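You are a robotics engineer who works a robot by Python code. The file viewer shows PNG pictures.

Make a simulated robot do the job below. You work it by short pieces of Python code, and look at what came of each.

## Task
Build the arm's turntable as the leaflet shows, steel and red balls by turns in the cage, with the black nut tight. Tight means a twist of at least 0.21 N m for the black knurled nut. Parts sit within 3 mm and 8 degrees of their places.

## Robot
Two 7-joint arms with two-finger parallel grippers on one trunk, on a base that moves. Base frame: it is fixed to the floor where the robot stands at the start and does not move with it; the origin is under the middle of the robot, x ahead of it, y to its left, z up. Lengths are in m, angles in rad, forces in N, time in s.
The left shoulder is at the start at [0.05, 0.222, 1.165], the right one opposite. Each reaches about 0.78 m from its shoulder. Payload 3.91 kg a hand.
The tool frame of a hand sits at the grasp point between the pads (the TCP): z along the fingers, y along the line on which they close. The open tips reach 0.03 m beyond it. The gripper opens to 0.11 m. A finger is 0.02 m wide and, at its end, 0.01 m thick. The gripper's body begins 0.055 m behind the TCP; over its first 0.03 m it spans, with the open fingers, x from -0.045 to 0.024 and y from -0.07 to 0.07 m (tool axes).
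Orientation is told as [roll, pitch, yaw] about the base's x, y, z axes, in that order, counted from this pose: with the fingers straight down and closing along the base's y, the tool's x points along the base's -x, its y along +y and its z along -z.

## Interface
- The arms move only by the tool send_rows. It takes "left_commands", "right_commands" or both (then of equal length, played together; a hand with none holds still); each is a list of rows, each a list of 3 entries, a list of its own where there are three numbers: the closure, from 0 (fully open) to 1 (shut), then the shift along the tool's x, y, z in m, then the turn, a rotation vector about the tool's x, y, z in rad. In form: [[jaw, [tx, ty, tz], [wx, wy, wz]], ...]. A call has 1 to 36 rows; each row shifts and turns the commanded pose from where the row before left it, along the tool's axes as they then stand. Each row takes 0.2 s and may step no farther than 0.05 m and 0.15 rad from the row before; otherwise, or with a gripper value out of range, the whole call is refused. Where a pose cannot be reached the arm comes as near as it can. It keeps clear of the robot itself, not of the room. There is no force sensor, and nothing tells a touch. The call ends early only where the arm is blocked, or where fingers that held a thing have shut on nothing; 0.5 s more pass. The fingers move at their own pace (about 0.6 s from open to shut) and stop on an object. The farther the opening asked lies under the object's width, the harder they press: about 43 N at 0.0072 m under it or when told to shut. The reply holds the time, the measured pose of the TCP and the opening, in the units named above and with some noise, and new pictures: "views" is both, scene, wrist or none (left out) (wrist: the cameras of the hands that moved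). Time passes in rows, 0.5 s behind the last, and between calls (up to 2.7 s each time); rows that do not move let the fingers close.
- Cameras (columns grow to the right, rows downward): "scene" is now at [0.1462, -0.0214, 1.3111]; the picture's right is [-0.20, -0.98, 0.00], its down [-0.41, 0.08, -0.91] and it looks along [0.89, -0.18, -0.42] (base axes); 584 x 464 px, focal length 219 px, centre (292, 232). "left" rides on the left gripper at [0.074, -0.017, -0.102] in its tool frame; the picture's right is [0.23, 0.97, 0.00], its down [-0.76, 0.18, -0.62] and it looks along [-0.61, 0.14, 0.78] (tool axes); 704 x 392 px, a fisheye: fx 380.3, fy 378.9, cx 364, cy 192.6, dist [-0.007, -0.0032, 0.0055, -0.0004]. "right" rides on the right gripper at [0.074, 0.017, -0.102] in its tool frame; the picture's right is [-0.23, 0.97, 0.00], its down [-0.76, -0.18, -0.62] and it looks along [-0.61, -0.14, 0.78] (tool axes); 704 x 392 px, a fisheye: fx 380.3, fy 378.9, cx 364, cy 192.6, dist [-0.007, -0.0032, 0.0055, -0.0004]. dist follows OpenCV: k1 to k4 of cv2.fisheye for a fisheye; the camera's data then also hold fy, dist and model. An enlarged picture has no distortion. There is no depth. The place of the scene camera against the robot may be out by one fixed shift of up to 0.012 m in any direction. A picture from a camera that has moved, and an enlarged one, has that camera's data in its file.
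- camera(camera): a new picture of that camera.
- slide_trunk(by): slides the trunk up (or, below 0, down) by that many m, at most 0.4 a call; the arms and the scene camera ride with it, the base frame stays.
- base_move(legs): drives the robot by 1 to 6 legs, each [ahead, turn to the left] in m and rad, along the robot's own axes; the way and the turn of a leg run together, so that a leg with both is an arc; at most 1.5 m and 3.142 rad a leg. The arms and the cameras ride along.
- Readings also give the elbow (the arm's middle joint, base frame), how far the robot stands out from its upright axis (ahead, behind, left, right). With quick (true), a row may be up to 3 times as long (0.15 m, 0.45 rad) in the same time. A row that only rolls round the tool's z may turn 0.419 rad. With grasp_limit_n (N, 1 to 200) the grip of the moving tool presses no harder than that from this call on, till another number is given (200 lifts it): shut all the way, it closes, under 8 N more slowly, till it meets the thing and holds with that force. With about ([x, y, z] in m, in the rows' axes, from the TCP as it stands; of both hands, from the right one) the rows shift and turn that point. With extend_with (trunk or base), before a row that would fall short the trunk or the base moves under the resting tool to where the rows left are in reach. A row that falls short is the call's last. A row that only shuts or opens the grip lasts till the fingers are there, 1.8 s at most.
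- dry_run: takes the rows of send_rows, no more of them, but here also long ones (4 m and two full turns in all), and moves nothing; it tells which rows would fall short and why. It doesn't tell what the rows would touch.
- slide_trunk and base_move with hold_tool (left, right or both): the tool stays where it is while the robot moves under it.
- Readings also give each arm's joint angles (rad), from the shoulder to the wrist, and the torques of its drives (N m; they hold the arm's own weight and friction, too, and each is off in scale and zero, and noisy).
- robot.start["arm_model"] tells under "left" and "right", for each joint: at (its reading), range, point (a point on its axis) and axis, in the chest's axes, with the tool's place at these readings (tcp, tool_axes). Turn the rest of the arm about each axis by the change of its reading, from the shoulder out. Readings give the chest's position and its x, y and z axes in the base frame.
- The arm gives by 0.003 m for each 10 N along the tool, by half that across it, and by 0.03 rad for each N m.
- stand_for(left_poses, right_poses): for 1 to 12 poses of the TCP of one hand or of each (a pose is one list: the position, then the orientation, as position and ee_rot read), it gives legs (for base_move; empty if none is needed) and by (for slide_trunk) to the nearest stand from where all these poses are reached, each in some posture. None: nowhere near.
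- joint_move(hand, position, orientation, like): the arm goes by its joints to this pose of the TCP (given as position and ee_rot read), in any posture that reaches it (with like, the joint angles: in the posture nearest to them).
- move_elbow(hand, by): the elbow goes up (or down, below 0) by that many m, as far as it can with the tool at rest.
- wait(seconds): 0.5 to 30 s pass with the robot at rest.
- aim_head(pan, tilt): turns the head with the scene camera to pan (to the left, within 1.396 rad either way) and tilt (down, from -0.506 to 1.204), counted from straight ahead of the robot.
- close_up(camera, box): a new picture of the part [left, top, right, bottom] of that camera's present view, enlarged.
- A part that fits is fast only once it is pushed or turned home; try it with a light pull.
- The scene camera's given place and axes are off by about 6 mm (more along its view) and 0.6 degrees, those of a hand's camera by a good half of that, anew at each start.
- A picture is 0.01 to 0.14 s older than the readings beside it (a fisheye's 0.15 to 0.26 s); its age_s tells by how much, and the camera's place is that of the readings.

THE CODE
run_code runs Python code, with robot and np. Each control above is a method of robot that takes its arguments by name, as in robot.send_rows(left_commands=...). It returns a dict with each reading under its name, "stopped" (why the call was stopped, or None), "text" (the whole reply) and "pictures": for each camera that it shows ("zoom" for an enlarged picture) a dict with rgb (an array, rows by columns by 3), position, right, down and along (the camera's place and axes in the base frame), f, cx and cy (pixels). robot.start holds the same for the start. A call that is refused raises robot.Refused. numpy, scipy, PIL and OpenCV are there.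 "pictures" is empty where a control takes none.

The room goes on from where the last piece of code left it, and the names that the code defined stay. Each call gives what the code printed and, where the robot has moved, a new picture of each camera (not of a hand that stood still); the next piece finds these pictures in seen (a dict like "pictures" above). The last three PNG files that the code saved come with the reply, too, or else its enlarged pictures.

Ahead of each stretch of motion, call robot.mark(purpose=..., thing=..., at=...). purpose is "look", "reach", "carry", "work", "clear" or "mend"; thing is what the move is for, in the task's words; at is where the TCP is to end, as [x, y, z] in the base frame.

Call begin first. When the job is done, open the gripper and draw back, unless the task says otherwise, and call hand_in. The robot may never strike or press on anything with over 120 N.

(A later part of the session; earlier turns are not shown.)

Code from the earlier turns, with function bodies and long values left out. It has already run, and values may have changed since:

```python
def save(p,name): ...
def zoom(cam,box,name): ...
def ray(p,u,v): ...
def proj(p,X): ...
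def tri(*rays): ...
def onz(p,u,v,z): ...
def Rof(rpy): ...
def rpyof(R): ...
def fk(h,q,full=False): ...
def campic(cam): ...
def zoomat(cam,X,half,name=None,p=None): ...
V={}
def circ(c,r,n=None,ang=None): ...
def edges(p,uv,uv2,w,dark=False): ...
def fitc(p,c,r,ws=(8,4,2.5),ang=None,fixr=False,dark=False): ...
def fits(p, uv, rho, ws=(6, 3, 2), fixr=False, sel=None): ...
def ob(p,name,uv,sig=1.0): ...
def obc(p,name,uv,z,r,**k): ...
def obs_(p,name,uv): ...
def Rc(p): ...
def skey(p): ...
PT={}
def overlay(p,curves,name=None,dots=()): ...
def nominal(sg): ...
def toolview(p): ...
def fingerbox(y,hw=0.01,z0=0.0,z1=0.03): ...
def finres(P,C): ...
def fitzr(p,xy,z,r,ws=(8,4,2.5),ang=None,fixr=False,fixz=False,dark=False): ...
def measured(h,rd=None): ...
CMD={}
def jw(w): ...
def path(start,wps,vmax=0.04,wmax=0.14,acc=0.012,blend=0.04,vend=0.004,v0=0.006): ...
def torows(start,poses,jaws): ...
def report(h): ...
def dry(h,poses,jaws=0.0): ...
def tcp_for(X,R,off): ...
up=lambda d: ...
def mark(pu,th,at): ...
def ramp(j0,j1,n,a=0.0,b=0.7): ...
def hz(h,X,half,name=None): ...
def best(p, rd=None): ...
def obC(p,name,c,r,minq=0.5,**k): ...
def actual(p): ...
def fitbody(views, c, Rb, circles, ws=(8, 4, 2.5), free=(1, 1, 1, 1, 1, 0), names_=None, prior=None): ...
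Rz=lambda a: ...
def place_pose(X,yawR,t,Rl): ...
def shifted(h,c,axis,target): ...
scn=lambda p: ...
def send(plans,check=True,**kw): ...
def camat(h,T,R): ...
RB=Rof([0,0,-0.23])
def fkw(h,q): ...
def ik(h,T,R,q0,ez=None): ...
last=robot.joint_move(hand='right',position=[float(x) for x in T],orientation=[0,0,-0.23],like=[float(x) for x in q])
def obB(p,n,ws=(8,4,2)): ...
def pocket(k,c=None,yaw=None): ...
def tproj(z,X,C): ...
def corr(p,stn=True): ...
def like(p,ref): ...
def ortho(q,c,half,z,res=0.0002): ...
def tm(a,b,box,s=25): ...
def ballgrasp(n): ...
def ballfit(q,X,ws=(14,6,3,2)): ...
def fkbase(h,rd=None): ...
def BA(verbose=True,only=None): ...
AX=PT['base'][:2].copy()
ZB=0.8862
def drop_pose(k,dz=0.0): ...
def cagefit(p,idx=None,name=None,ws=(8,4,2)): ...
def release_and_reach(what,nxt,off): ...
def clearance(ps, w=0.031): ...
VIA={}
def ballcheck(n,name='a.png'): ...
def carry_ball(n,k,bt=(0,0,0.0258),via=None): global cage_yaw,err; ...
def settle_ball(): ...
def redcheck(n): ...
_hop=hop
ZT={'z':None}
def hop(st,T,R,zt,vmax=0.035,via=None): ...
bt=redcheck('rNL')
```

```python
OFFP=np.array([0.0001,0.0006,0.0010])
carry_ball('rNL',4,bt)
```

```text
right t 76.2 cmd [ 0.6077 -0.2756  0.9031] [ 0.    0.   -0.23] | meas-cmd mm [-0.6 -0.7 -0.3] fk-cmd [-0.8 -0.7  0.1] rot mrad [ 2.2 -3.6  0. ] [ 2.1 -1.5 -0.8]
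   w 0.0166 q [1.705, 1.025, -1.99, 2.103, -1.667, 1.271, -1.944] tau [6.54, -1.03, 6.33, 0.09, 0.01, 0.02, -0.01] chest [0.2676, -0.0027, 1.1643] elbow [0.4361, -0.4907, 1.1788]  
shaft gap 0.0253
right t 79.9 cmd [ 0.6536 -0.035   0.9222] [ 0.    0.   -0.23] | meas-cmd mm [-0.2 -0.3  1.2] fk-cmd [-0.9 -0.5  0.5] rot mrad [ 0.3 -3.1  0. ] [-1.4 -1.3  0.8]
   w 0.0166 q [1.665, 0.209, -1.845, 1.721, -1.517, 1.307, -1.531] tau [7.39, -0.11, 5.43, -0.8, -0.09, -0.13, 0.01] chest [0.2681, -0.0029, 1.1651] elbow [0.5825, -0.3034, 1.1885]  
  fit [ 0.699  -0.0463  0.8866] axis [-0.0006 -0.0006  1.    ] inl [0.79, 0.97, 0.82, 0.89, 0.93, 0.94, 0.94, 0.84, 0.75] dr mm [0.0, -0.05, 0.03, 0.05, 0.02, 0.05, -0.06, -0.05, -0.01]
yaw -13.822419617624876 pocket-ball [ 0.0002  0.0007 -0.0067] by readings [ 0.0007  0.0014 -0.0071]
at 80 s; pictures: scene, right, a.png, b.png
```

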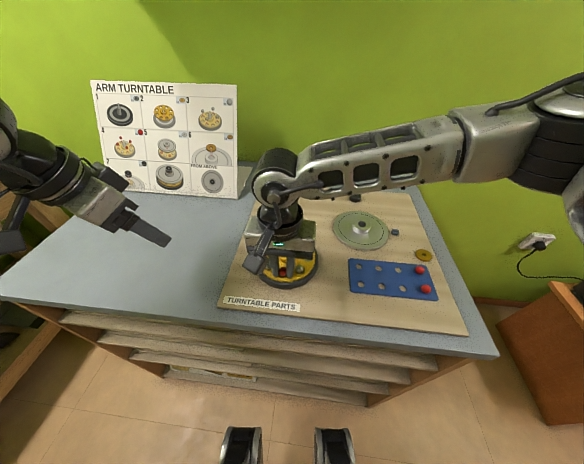

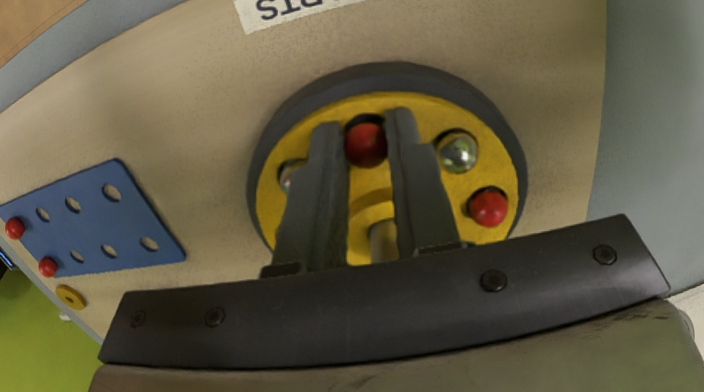

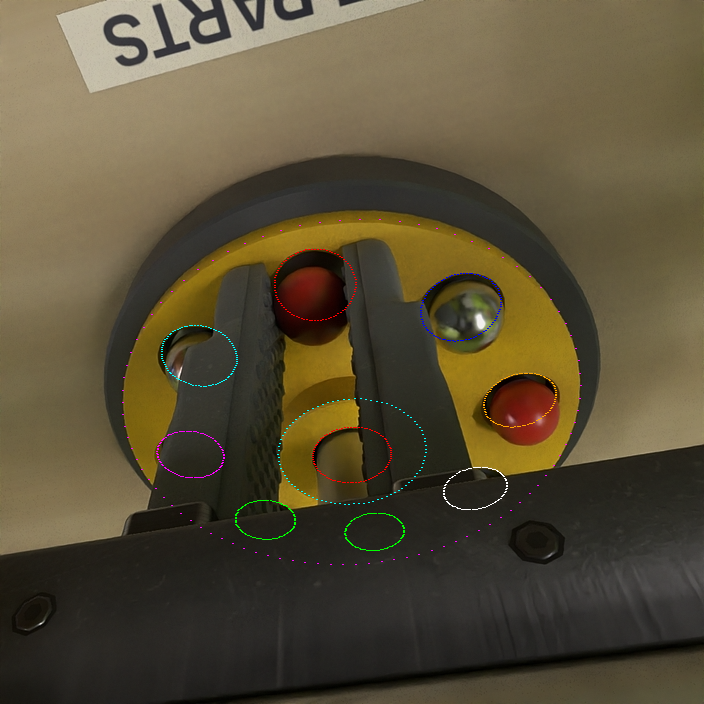

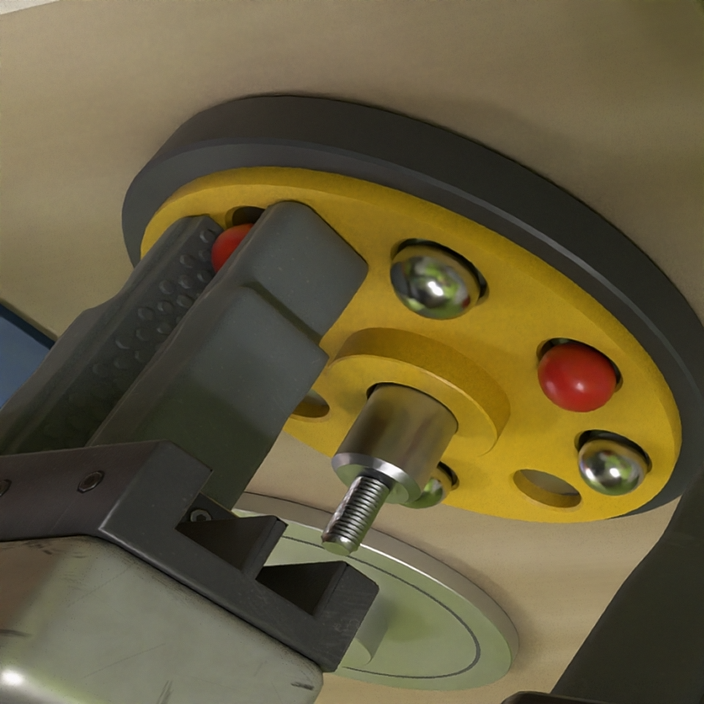

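```python
release_and_reach('red ball','rNR',np.array([0.0,0.0003,-0.0005]))
bt=redcheck('rNR'); b=hz('left',[*AX,0.90],70,'b.png')
```

```text
right t 80.9 cmd [ 0.6536 -0.035   0.9222] [ 0.    0.   -0.23] | meas-cmd mm [-0.3 -0.3  1.2] fk-cmd [-1.  -0.5 -0.1] rot mrad [ 0.5 -2.2  0. ] [-0.8  2.1 -0.7]
   w 0.0244 q [1.663, 0.209, -1.845, 1.719, -1.515, 1.307, -1.532] tau [7.52, 0.3, 5.49, -1.3, -0.42, -0.19, -0.02] chest [0.2679, -0.0029, 1.1651] elbow [0.5825, -0.3034, 1.1885]  
shaft gap 0.0252
right t 84.4 cmd [ 0.5988 -0.3165  0.9034] [ 0.    0.   -0.23] | meas-cmd mm [1.1 0.8 1.9] fk-cmd [ 0.6 -0.7 -1. ] rot mrad [-0.1  4.1 -1. ] [-0.8  3.2 -0.8]
   w 0.0307 q [1.705, 1.154, -1.99, 2.094, -1.672, 1.29, -2.079] tau [5.79, -1.63, 6.29, -0.04, -0.08, -0.01, -0.05] chest [0.2666, -0.0023, 1.1667] elbow [0.401, -0.5063, 1.1785]  
ball in tool by readings [ 0.0006 -0.0008  0.0265]
by size [-0.0008  0.0001  0.0308] 1.0 by height [0.0016 0.0006 0.0265]
at 84 s; pictures: scene, right, a.png, b.png
```

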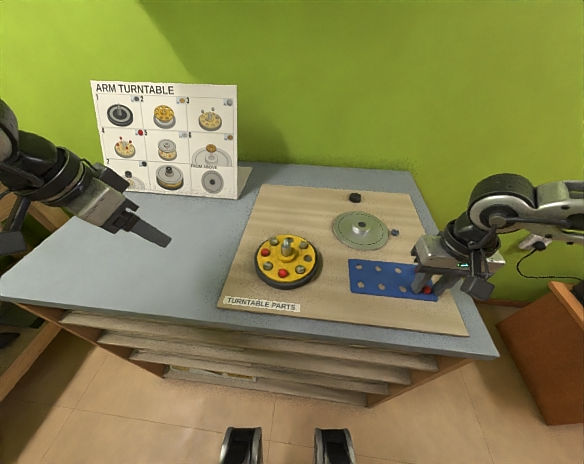

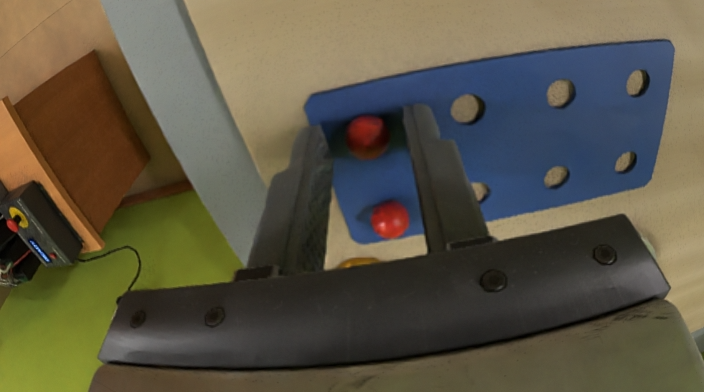

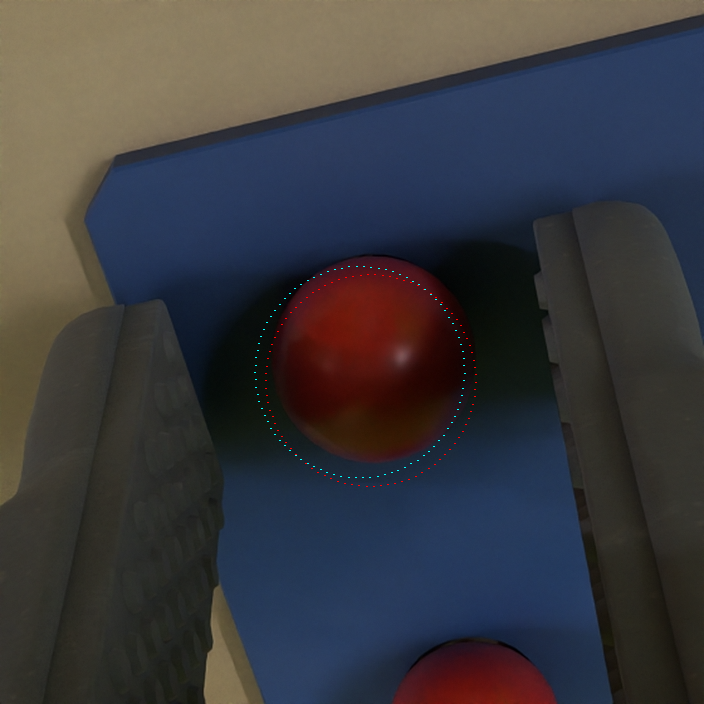

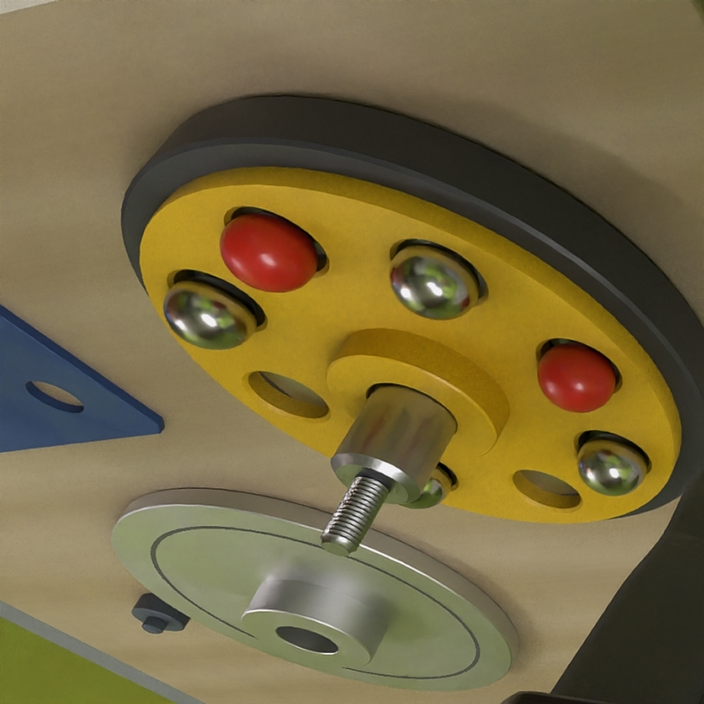

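```python
send({'right':([(CMD['right'][0]+[-0.0006,0,-0.0012],RB)],jw(0.026))})
carry_ball('rNR',6,(0.0008,0,0.0261))
```

```text
right t 85.2 cmd [ 0.5982 -0.3165  0.9022] [ 0.    0.   -0.23] | meas-cmd mm [-0.1  0.2  2. ] fk-cmd [-0.5 -0.7 -0.6] rot mrad [-0.1  4.1 -1. ] [ 0.3  2.7 -1. ]
   w 0.0262 q [1.703, 1.159, -1.991, 2.1, -1.676, 1.288, -2.077] tau [5.73, -1.92, 6.47, 0.1, 0.02, 0.08, 0.0] chest [0.2666, -0.0024, 1.1667] elbow [0.399, -0.507, 1.1747]  
right t 86.5 cmd [ 0.5982 -0.3165  0.9022] [ 0.    0.   -0.23] | meas-cmd mm [-0.1  0.3  2. ] fk-cmd [-0.5 -0.7 -0.6] rot mrad [-0.1  4.1 -1. ] [ 0.3  2.7 -1. ]
   w 0.0168 q [1.703, 1.159, -1.991, 2.1, -1.676, 1.288, -2.077] tau [6.0, -1.29, 6.44, 0.12, -0.01, 0.05, -0.01] chest [0.2666, -0.0024, 1.1667] elbow [0.399, -0.507, 1.1747]  
shaft gap 0.0132
right t 90.3 cmd [ 0.6889 -0.0921  0.9231] [ 0.    0.   -0.23] | meas-cmd mm [ 0.2 -1.1  0.9] fk-cmd [ 0.4 -1.5 -0.1] rot mrad [-0.5 -1.9 -3. ] [ 1.  -0.4 -1.8]
   w 0.0168 q [1.665, 0.351, -1.857, 1.672, -1.506, 1.309, -1.721] tau [8.31, 0.28, 6.18, -0.71, -0.06, -0.05, 0.0] chest [0.2673, -0.0026, 1.1653] elbow [0.5651, -0.3442, 1.1867]  
  fit [ 0.699  -0.0464  0.8872] axis [-0.     -0.0025  1.    ] inl [0.89, 0.94, 0.9, 0.82, 0.97, 1.0, 1.0, 0.94, 0.97, 0.5] dr mm [-0.1, 0.07, -0.09, 0.01, 0.07, 0.05, 0.02, 0.09, 0.05, 0.0]
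yaw -13.84672525645471 pocket-ball [-0.0007  0.0011 -0.0056] by readings [-0.0002  0.0018 -0.0065]
at 90 s; pictures: scene, right, a.png, b.png
```

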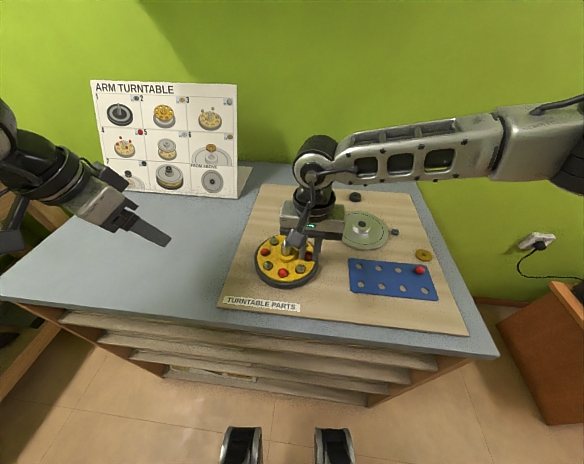

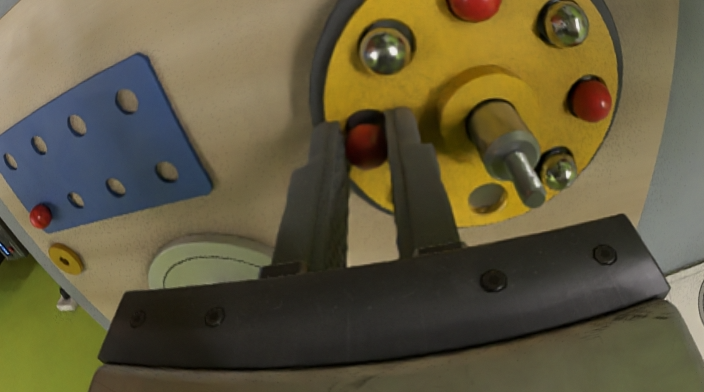

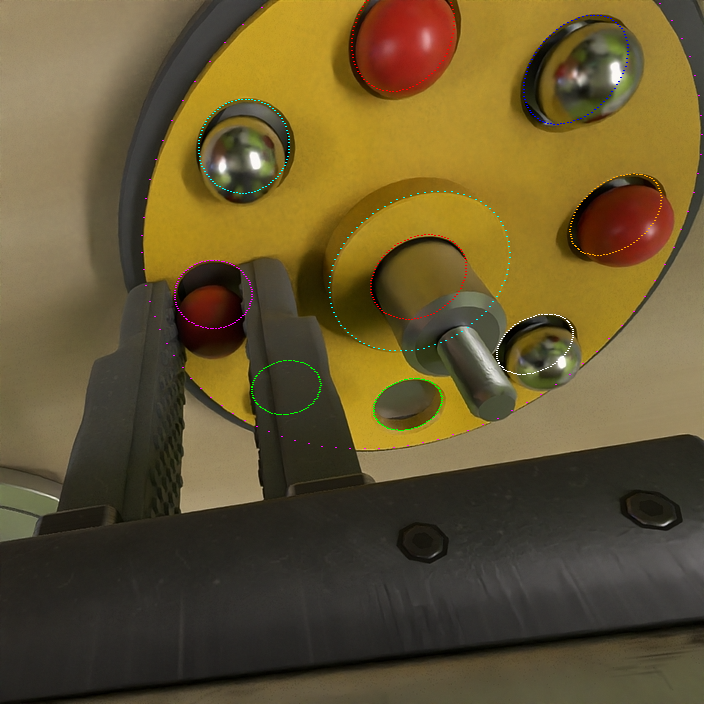

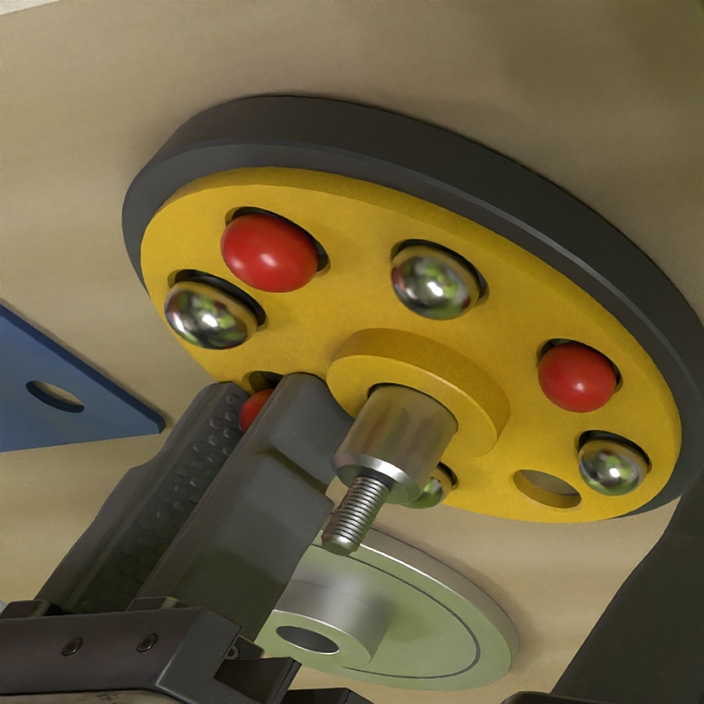

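```python
release_and_reach('red ball','rFR',np.array([-0.0003,0.0002,-0.0009]))
bt=redcheck('rFR'); b=hz('left',[*AX,0.90],70,'b.png')
V['r_w0']=best(hz('right',PT['washer'],60,'c.png'))
```

```text
right t 91.1 cmd [ 0.6889 -0.0921  0.9231] [ 0.    0.   -0.23] | meas-cmd mm [ 0.3 -1.1  0.9] fk-cmd [ 0.4 -1.5 -0.1] rot mrad [-0.5 -1.9 -3. ] [ 1.  -0.4 -3.8]
   w 0.0249 q [1.665, 0.351, -1.857, 1.672, -1.506, 1.309, -1.719] tau [8.28, 0.15, 6.2, -0.72, -0.05, -0.07, -0.01] chest [0.2672, -0.0027, 1.1653] elbow [0.5651, -0.3442, 1.1867]  
shaft gap 0.0067
right t 94.3 cmd [ 0.6425 -0.3262  0.9029] [ 0.    0.   -0.23] | meas-cmd mm [ 1.  -0.   1.1] fk-cmd [ 0.8 -0.7 -0.4] rot mrad [ 1.5 -2.4 -3. ] [ 1.2 -2.2 -0. ]
   w 0.0309 q [1.703, 1.059, -1.981, 1.911, -1.609, 1.269, -2.178] tau [6.53, -0.78, 6.44, -0.55, -0.16, -0.04, -0.03] chest [0.2674, -0.0026, 1.1655] elbow [0.4259, -0.4958, 1.1761]  
ball in tool by readings [ 0.001  -0.0002  0.0253]
by size [-0.0004  0.0005  0.0276] 0.9863013698630136 by height [0.0009 0.0008 0.0253]
at 94 s; pictures: scene, right, a.png, b.png, c.png
```

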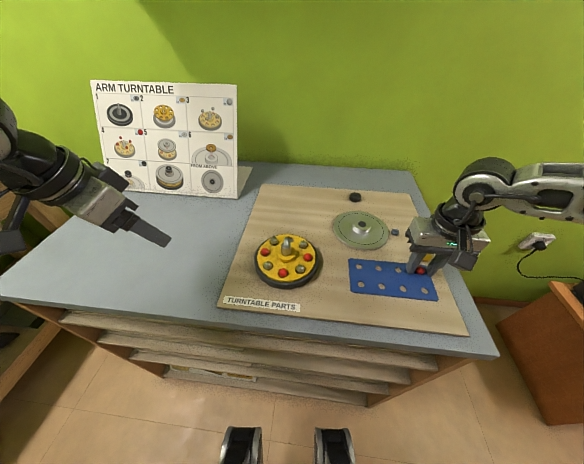

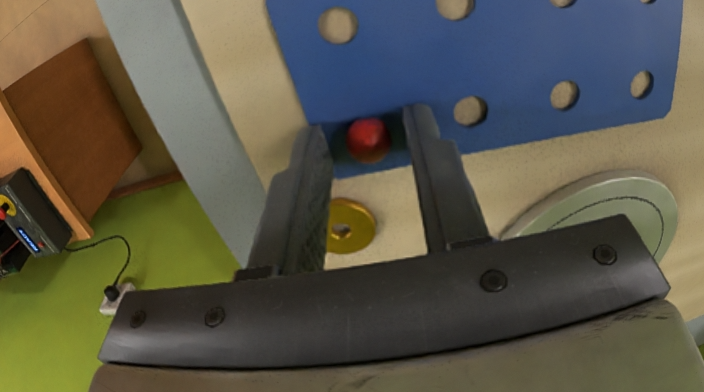

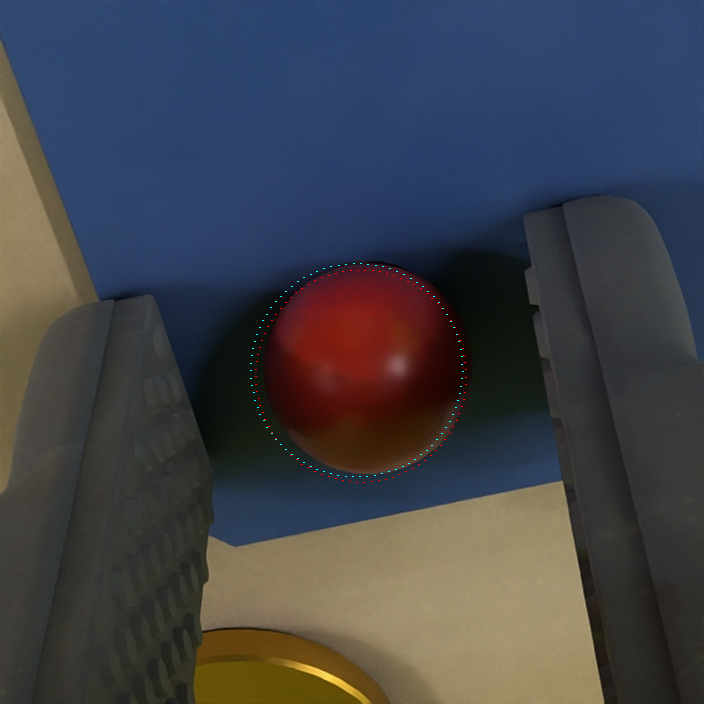

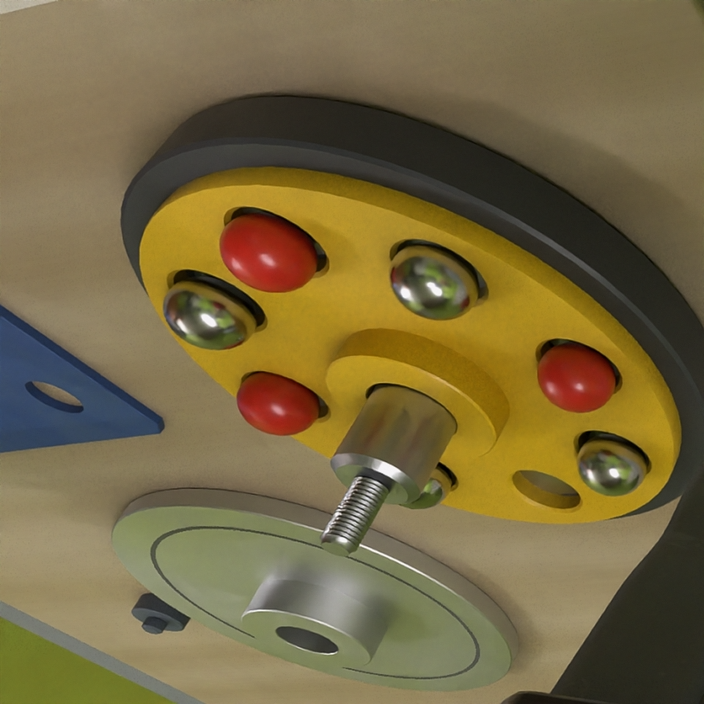

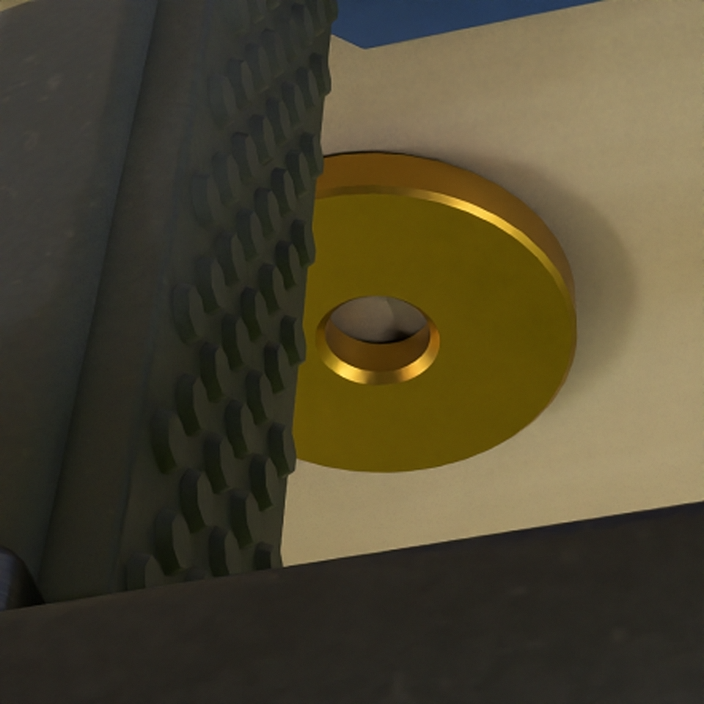

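```python
OFFP=np.array([-0.0003,0.0004,0.0012]); cage_c=np.array([0.6993,-0.0460,ZB])
carry_ball('rFR',0,(0.0006,0,0.0254),via=(0.73,-0.13))
```

```text
right t 96.0 cmd [ 0.6425 -0.3262  0.9029] [ 0.    0.   -0.23] | meas-cmd mm [ 0.9 -0.1  1. ] fk-cmd [ 0.6 -0.6 -0.8] rot mrad [ 1.5 -2.4 -3. ] [ 1.3 -1.2 -0. ]
   w 0.0167 q [1.702, 1.059, -1.981, 1.911, -1.609, 1.269, -2.178] tau [6.79, -1.18, 6.75, -0.31, -0.03, 0.05, -0.01] chest [0.2674, -0.0026, 1.1655] elbow [0.4259, -0.4958, 1.1761]  
shaft gap 0.0266
right t 100.1 cmd [ 0.7458 -0.0578  0.9222] [ 0.    0.   -0.23] | meas-cmd mm [1.1 1.5 2.4] fk-cmd [0.8 0.5 1.6] rot mrad [ 0.  0. -3.] [-0.7 -0.2 -1.1]
   w 0.0167 q [1.634, 0.15, -1.84, 1.314, -1.442, 1.337, -1.881] tau [9.17, 0.35, 5.92, -1.12, -0.04, -0.06, -0.01] chest [0.2671, -0.0036, 1.1655] elbow [0.5861, -0.2859, 1.1783]  
  fit [ 0.6991 -0.046   0.8871] axis [-0.0213  0.0089  0.9997] inl [0.95, 0.97, 0.85, 0.81, 1.0, 0.86, 0.86] dr mm [0.08, 0.03, 0.02, 0.04, -0.0, 0.03, 0.03]
yaw -13.667519125392904 pocket-ball [-0.0011 -0.0002 -0.006 ] by readings [-0.0008 -0.0004 -0.008 ]
at 100 s; pictures: scene, right, a.png, b.png
```

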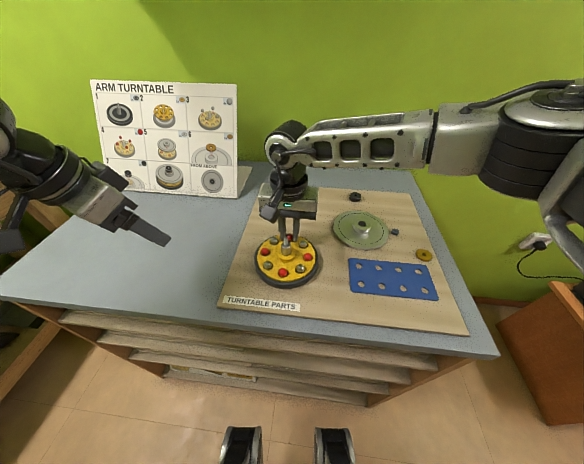

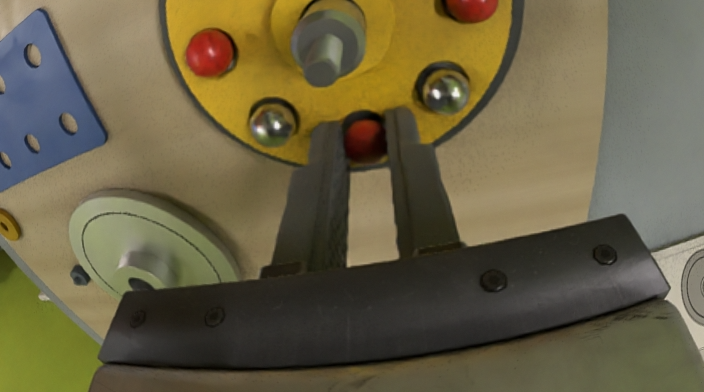

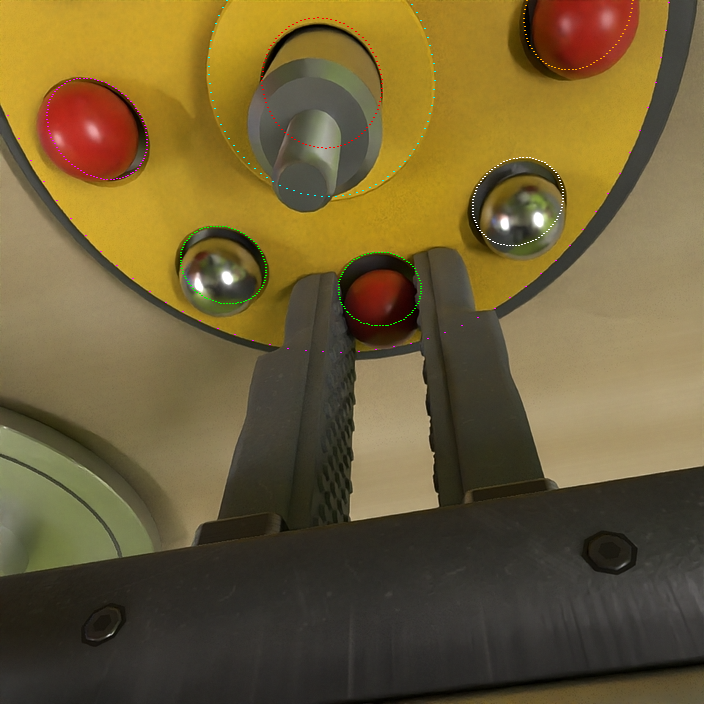

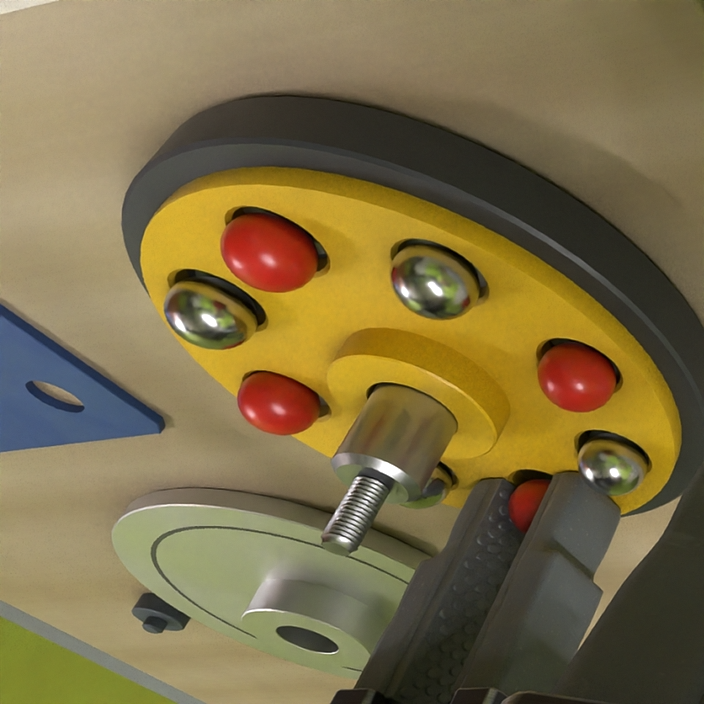

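```python
st=CMD['right']; mark('clear','red ball',st[0])
send({'right':([st],[jw(0.023)])})
G=np.array([*PT['plate'][:2],0.9088])
mark('reach','top plate',G)
ps=_hop(st,G,RB,0.958); clearance(ps); ps.append(ps[-1])
send({'right':(ps,ramp(jw(0.023),jw(0.06),len(ps),0.25,0.5))})
V['r_pl1']=best(hz('right',PT['plate']-up(0.008),185,'a.png'))
PLATE=[([0,0,0.022],0.0104,None),([0,0,0.0215],0.0218,None),([0,0,0.0081],0.055,None,True),([0,0,0.0075],0.068,np.linspace(-1.9,1.5,60))]
c,Rb=fitbody([(corr(V['r_pl1']),None)],PT['plate']-up(0.022),np.eye(3),PLATE,names_=['a.png']); A=actual(V['r_pl1']); print('in hand',A[1].T@(c-A[0]))
b=hz('left',[*AX,0.90],70,'b.png'); V['s_full']=hz('scene',[*AX,0.90],42,'c.png')
```

```text
right t 100.7 cmd [ 0.7458 -0.0578  0.9222] [ 0.    0.   -0.23] | meas-cmd mm [1.2 1.5 2.4] fk-cmd [0.8 0.5 1.6] rot mrad [ 0.  0. -3.] [-0.7 -0.2 -1.1]
   w 0.0225 q [1.634, 0.15, -1.84, 1.314, -1.442, 1.337, -1.881] tau [8.98, -0.42, 5.62, -1.22, 0.07, 0.07, -0.02] chest [0.2672, -0.0035, 1.1655] elbow [0.5861, -0.2859, 1.1783]  
shaft gap 0.0266
right t 103.7 cmd [ 0.78   -0.2421  0.9088] [ 0.    0.   -0.23] | meas-cmd mm [-1.5  1.8  1.1] fk-cmd [-1.2  2.3  0.8] rot mrad [ 1.5 -2.4 -3. ] [ 3.6 -2.2  1. ]
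   w 0.0605 q [1.614, 0.529, -1.869, 1.302, -1.457, 1.311, -2.271] tau [9.81, 0.24, 6.45, -0.9, -0.14, 0.01, 0.02] chest [0.2673, -0.0035, 1.1653] elbow [0.5397, -0.392, 1.17]  
  fit [ 0.7802 -0.2411  0.8674] axis [-0.0032  0.0021  1.    ] inl [0.97, 0.68, 0.97, 0.73] dr mm [-0.05, 0.16, -0.02, 0.0]
in hand [-0.0016 -0.001   0.0425]
at 104 s; pictures: scene, right, a.png, b.png, c.png
```

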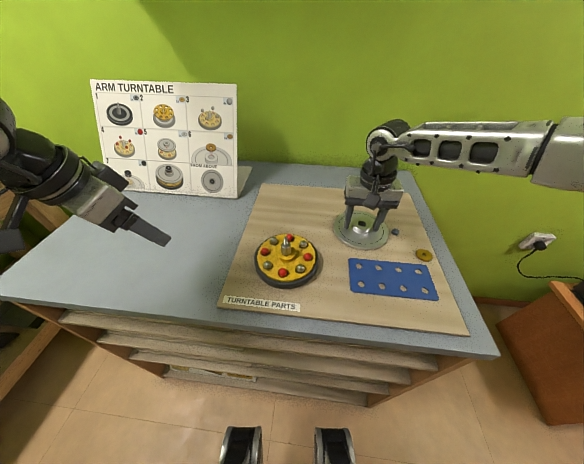

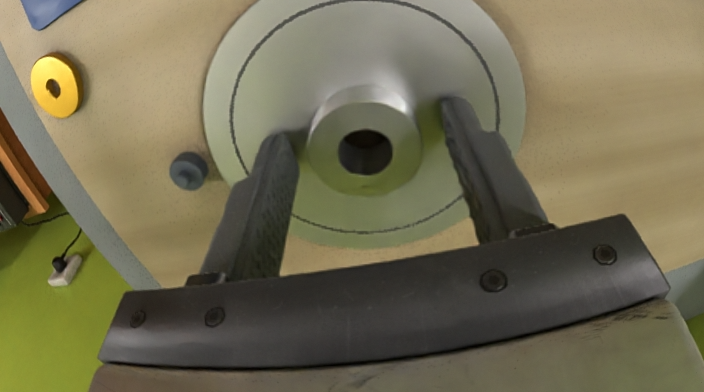

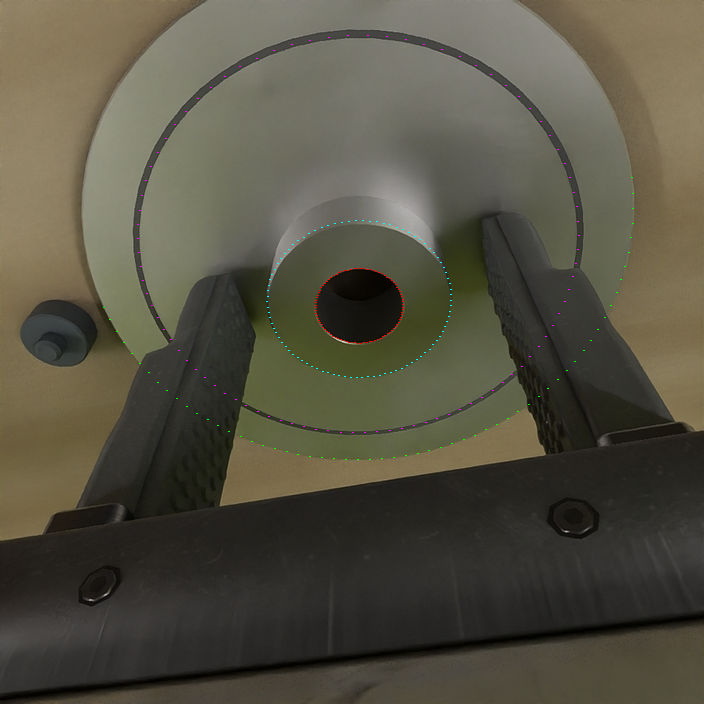

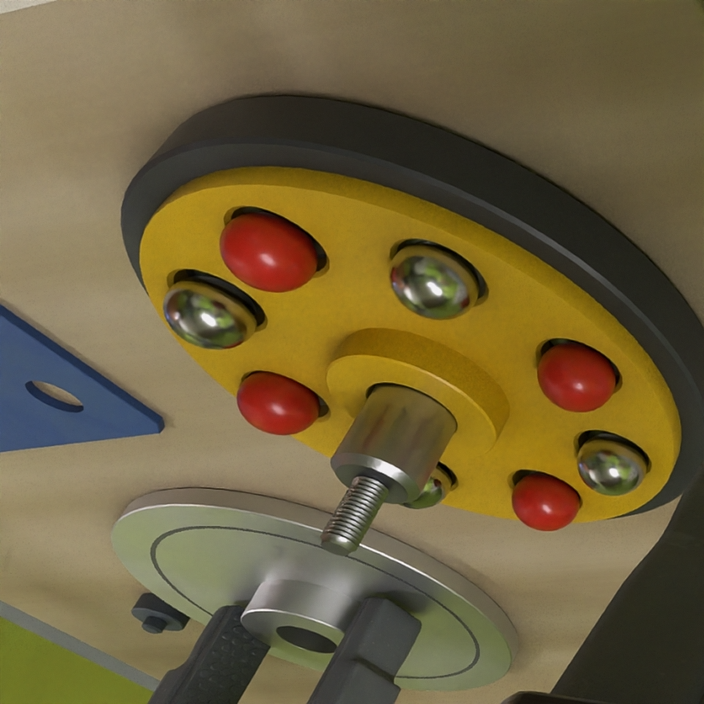

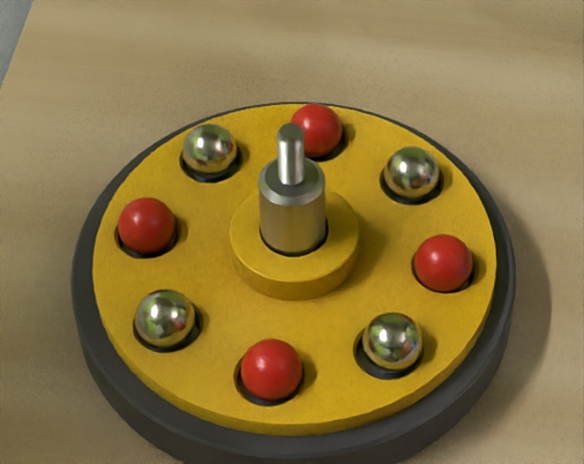

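```python
G=CMD['right'][0]+[0.0013,-0.0013,-0.0018]
send({'right':([(G,RB),(G,RB)],[jw(0.053),1.0])},grasp_limit_n=200)
assert 0.039<last['right_grip_width']<0.046
V['r_pl2']=best(hz('right',PT['plate']-up(0.008),185))
c,Rb=fitbody([(corr(V['r_pl2']),None)],c,np.eye(3),PLATE); A=actual(V['r_pl2']); pl_t=A[1].T@(c-A[0]); pl_R=A[1].T@Rb; print('in hand',pl_t,pl_R[:,2])
assert np.linalg.norm(pl_t-[0,0,0.041])<0.004
AX=np.array([0.6995,-0.0461])
H=(np.array([*AX,0.9315])-RB@pl_t,RB); st=CMD['right']; dvec=(st[0]-H[0])*[1,1,0]
mark('carry','top plate',H[0]-up(0.027))
ps=path(st,[(st[0]+up(0.07),RB),(H[0]+0.5*dvec+up(0.042),RB),(H[0]+up(0.042),RB),H],blend=[0.04,0.04,0.018],vmax=0.03,acc=0.007,vend=0.002)
print(np.array([np.r_[np.linalg.norm((p+R@pl_t)[:2]-AX),(p+R@pl_t)[2]] for p,R in ps]))
send({'right':(ps+[ps[-1]],1.0)})
V['r_pl3']=best(hz('right',[*AX,0.945],185,'a.png')); V['r_pl3z']=best(hz('right',[*AX,0.95],60,'b.png')); V['l_pl3']=hz('left',[*AX,0.92],75,'c.png')
A=actual(V['r_pl3']); c,Rb=fitbody([(corr(V['r_pl3']),None),(corr(V['r_pl3z']),[0])],A[0]+A[1]@pl_t,A[1]@pl_R,PLATE); print('in hand',A[1].T@(c-A[0]),(A[1].T@Rb)[:,2])
```

```text
right t 104.7 cmd [ 0.7813 -0.2434  0.907 ] [ 0.    0.   -0.23] | meas-cmd mm [-1.   2.4  3.2] fk-cmd [-1.2  2.1  1.6] rot mrad [-0.5 -1.9 -3. ] [0.4 0.3 0.5]
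   w 0.0436 q [1.611, 0.525, -1.869, 1.29, -1.457, 1.314, -2.278] tau [9.86, -0.38, 6.64, -1.73, -0.44, -0.55, -0.01] chest [0.2668, -0.0035, 1.1654] elbow [0.5455, -0.3928, 1.1666]  
  fit [ 0.7811 -0.2414  0.8691] axis [-0.0034  0.0009  1.    ] inl [1.0, 0.68, 0.99, 0.87] dr mm [-0.04, 0.19, -0.05, 0.07]
in hand [-0.001  -0.0001  0.0405] [ 0.0018  0.0002 -1.    ]
[[0.2143 0.8757]
 [0.2143 0.8914]
 [0.213  0.9136]
 [0.1987 0.9374]
 [0.1731 0.9507]
 [0.1455 0.9603]
 [0.1175 0.9681]
 [0.0887 0.9725]
 [0.0596 0.9735]
 [0.0323 0.9735]
 [0.0097 0.9722]
 [0.0001 0.9581]
 [0.     0.9446]
 [0.     0.9358]
 [0.     0.9315]]
right t 108.2 cmd [ 0.6985 -0.0457  0.972 ] [ 0.    0.   -0.23] | meas-cmd mm [-0.2  0.7 -0.4] fk-cmd [-0.6  0.5 -1.3] rot mrad [-0.5 -1.9 -3. ] [ 0.2 -0.9 -2.6]
   w 0.0436 q [1.749, 0.204, -1.806, 1.557, -1.391, 1.377, -1.705] tau [9.78, 0.24, 8.28, -2.1, -0.06, 0.02, -0.05] chest [0.2675, -0.003, 1.165] elbow [0.5764, -0.3019, 1.2134]  
  fit [ 0.6991 -0.0454  0.9307] axis [-0.0048  0.0027  1.    ] inl [1.0, 0.64, 0.91, 0.81, 0.99] dr mm [-0.06, 0.21, 0.0, 0.01, -0.02]
in hand [-0.0011 -0.0002  0.0407] [ 0.0037  0.0015 -1.    ]
at 108 s; pictures: scene, right, a.png, b.png, c.png
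```

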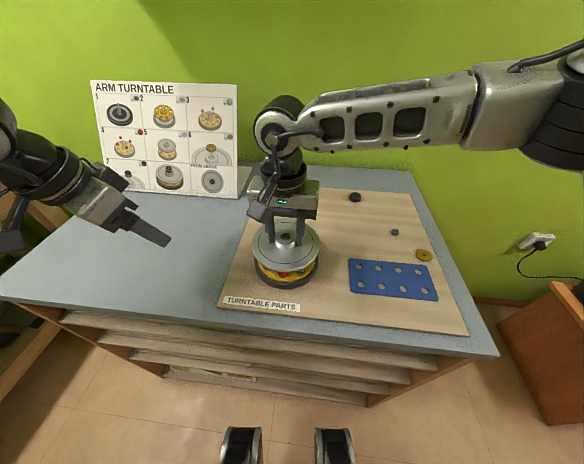

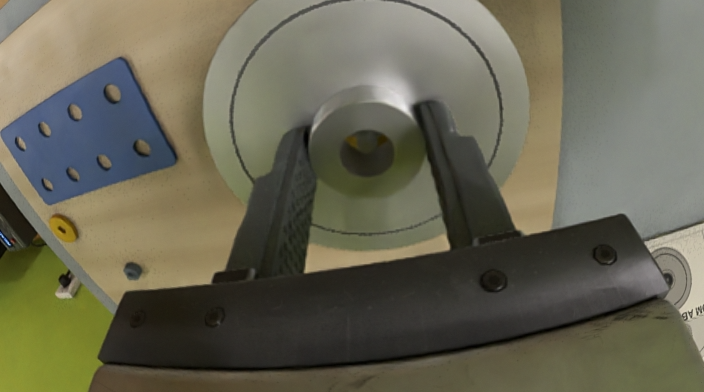

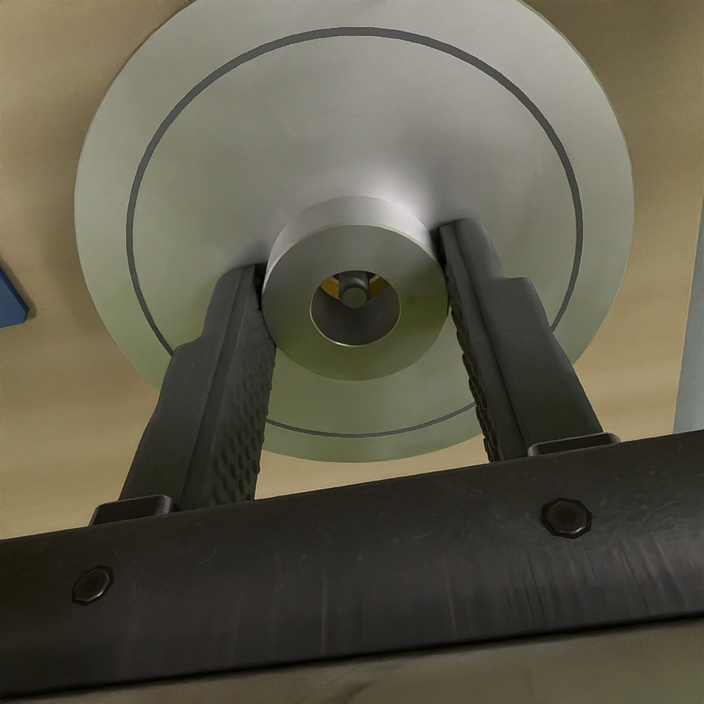

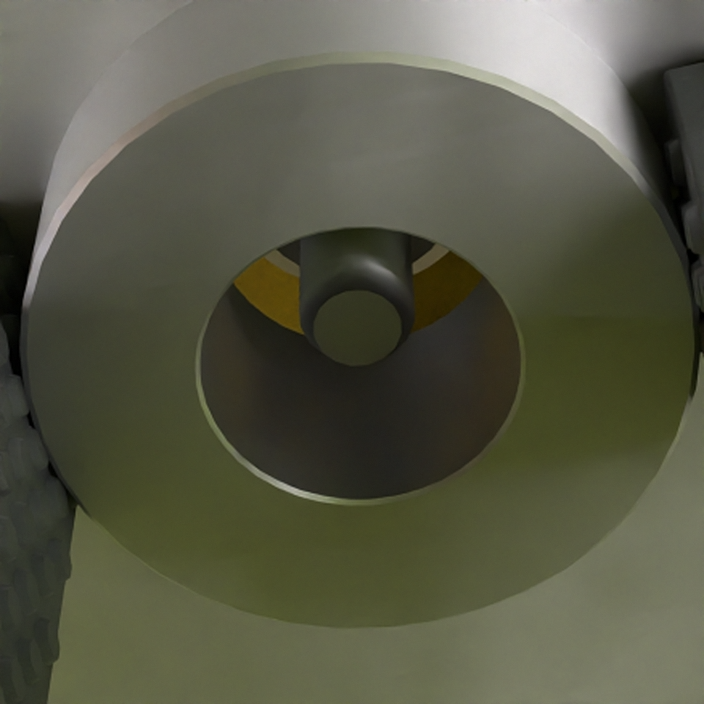

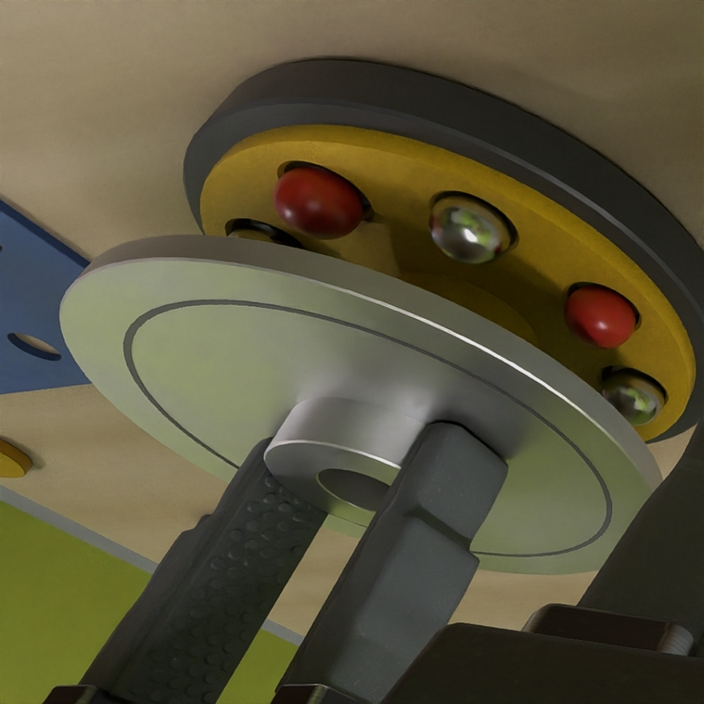

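```python
q=corr(V['r_pl3z']); t_,r_,qq,_=fitc(q,onz(q,357,328,0.9462),0.003,ws=(6,3,2)); print('tip',t_,r_,qq,'plate',c)
ql=like(V['l_pl3'],V['l_park']); cl,Rl=fitbody([(ql,[1,2,3])],c,Rb,PLATE,ws=(6,3,2),names_=['a.png'])
qb=like(b,V['l_park']); print('left tip',onz(qb,337,548,0.9462), 'base rim',fitc(ql,[*AX,ZB],0.069,ws=(4,2),ang=np.linspace(0.9,3.3,50),fixr=True))
# shoulder's far edge seen through the bore
print('shoulder',fitc(q,[*t_[:2],0.9262],0.008,ws=(10,4,2),ang=np.r_[np.linspace(-1.0,-0.8,8),np.linspace(0.35,0.55,8)],fixr=True))
overlay(q,[circ([*t_[:2],0.9262],0.008),circ([*t_[:2],0.9242],0.01),circ(c,0.0104,Rb[:,2]),circ(c+Rb[:,2]*0.022,0.0104,Rb[:,2])],'b.png');
```

```text
tip [ 0.6998 -0.0458  0.9462] 0.0029672856577151892 0.9772727272727273 plate [ 0.6991 -0.0454  0.9307]
  fit [ 0.6984 -0.0444  0.9324] axis [ 0.0021 -0.0011  1.    ] inl [0.9, 0.93, 0.89] dr mm [0.03, -0.02, 0.04]
left tip [ 0.7007 -0.0467  0.9462] base rim (array([ 0.6994, -0.045 ,  0.8862]), 0.069, 1.0, 27)
shoulder (array([ 0.6997, -0.0459,  0.9262]), 0.008, 1.0, 6)
at 108 s; pictures: a.png, b.png
```

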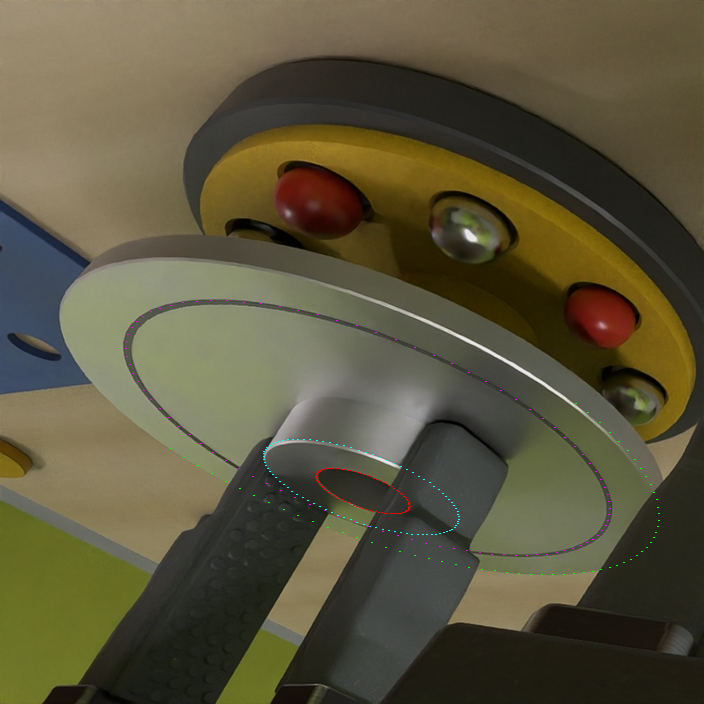

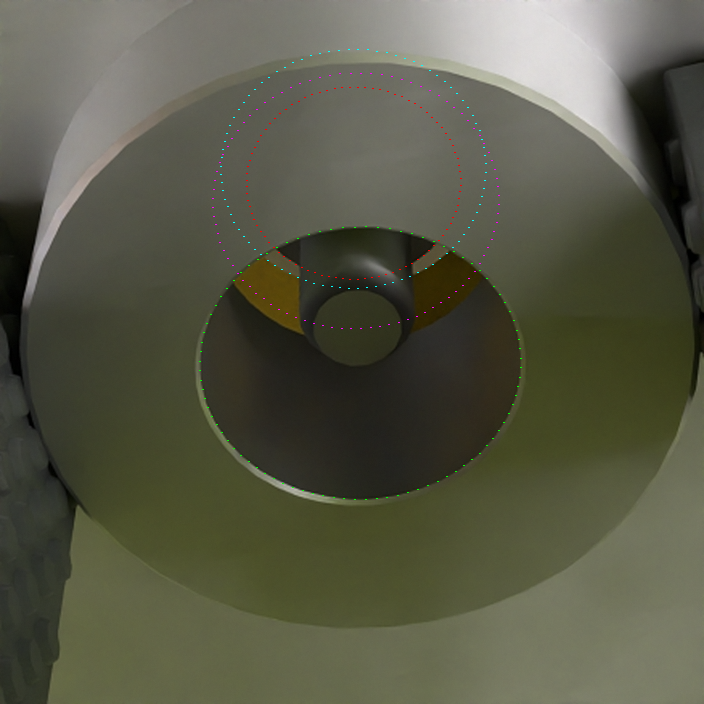

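```python
st=CMD['right']; P1=(st[0]+[0.0009,-0.0005,-0.003],RB); P2=(st[0]+[0.0009,-0.0005,-0.0275],RB)
ps=[P1]+path(P1,[P2],vmax=0.005,acc=0.002,vend=0.0012,v0=0.002); print(len(ps))
send({'right':(ps+[ps[-1]],1.0)})
V['r_pl4']=best(hz('right',[*AX,0.92],185)); V['r_pl4z']=best(hz('right',[*AX,0.932],70,'a.png')); V['l_pl4']=hz('left',[*AX,0.91],75,'b.png')
A=actual(V['r_pl4']); c,Rb=fitbody([(corr(V['r_pl4']),[1,2,3])],A[0]+A[1]@pl_t,A[1]@pl_R,PLATE); print('in hand',A[1].T@(c-A[0]),(A[1].T@Rb)[:,2])
cl,Rl=fitbody([(like(V['l_pl4'],V['l_park']),[1,2,3])],c,Rb,PLATE,ws=(6,3,2))
```

```text
8
right t 110.1 cmd [ 0.6994 -0.0462  0.9445] [ 0.    0.   -0.23] | meas-cmd mm [-0.6  1.7  1.5] fk-cmd [-0.3  1.   0.2] rot mrad [0.2 1.  1. ] [0.9 2.7 0.5]
   w 0.0436 q [1.702, 0.195, -1.834, 1.543, -1.429, 1.339, -1.709] tau [9.86, 0.66, 7.92, -2.69, -0.84, -0.17, -0.02] chest [0.2671, -0.0029, 1.1651] elbow [0.582, -0.3012, 1.1992]  
  fit [ 0.7001 -0.0448  0.9053] axis [ 0.005  -0.0002  1.    ] inl [0.69, 0.89, 0.87] dr mm [-0.05, 0.01, -0.01]
in hand [-0.001  -0.0001  0.0403] [-0.0034  0.0008 -1.    ]
  fit [ 0.7003 -0.0456  0.9062] axis [-0.0012 -0.0069  1.    ] inl [0.89, 1.0, 0.88] dr mm [-0.0, 0.06, -0.16]
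at 110 s; pictures: scene, right, a.png, b.png
```

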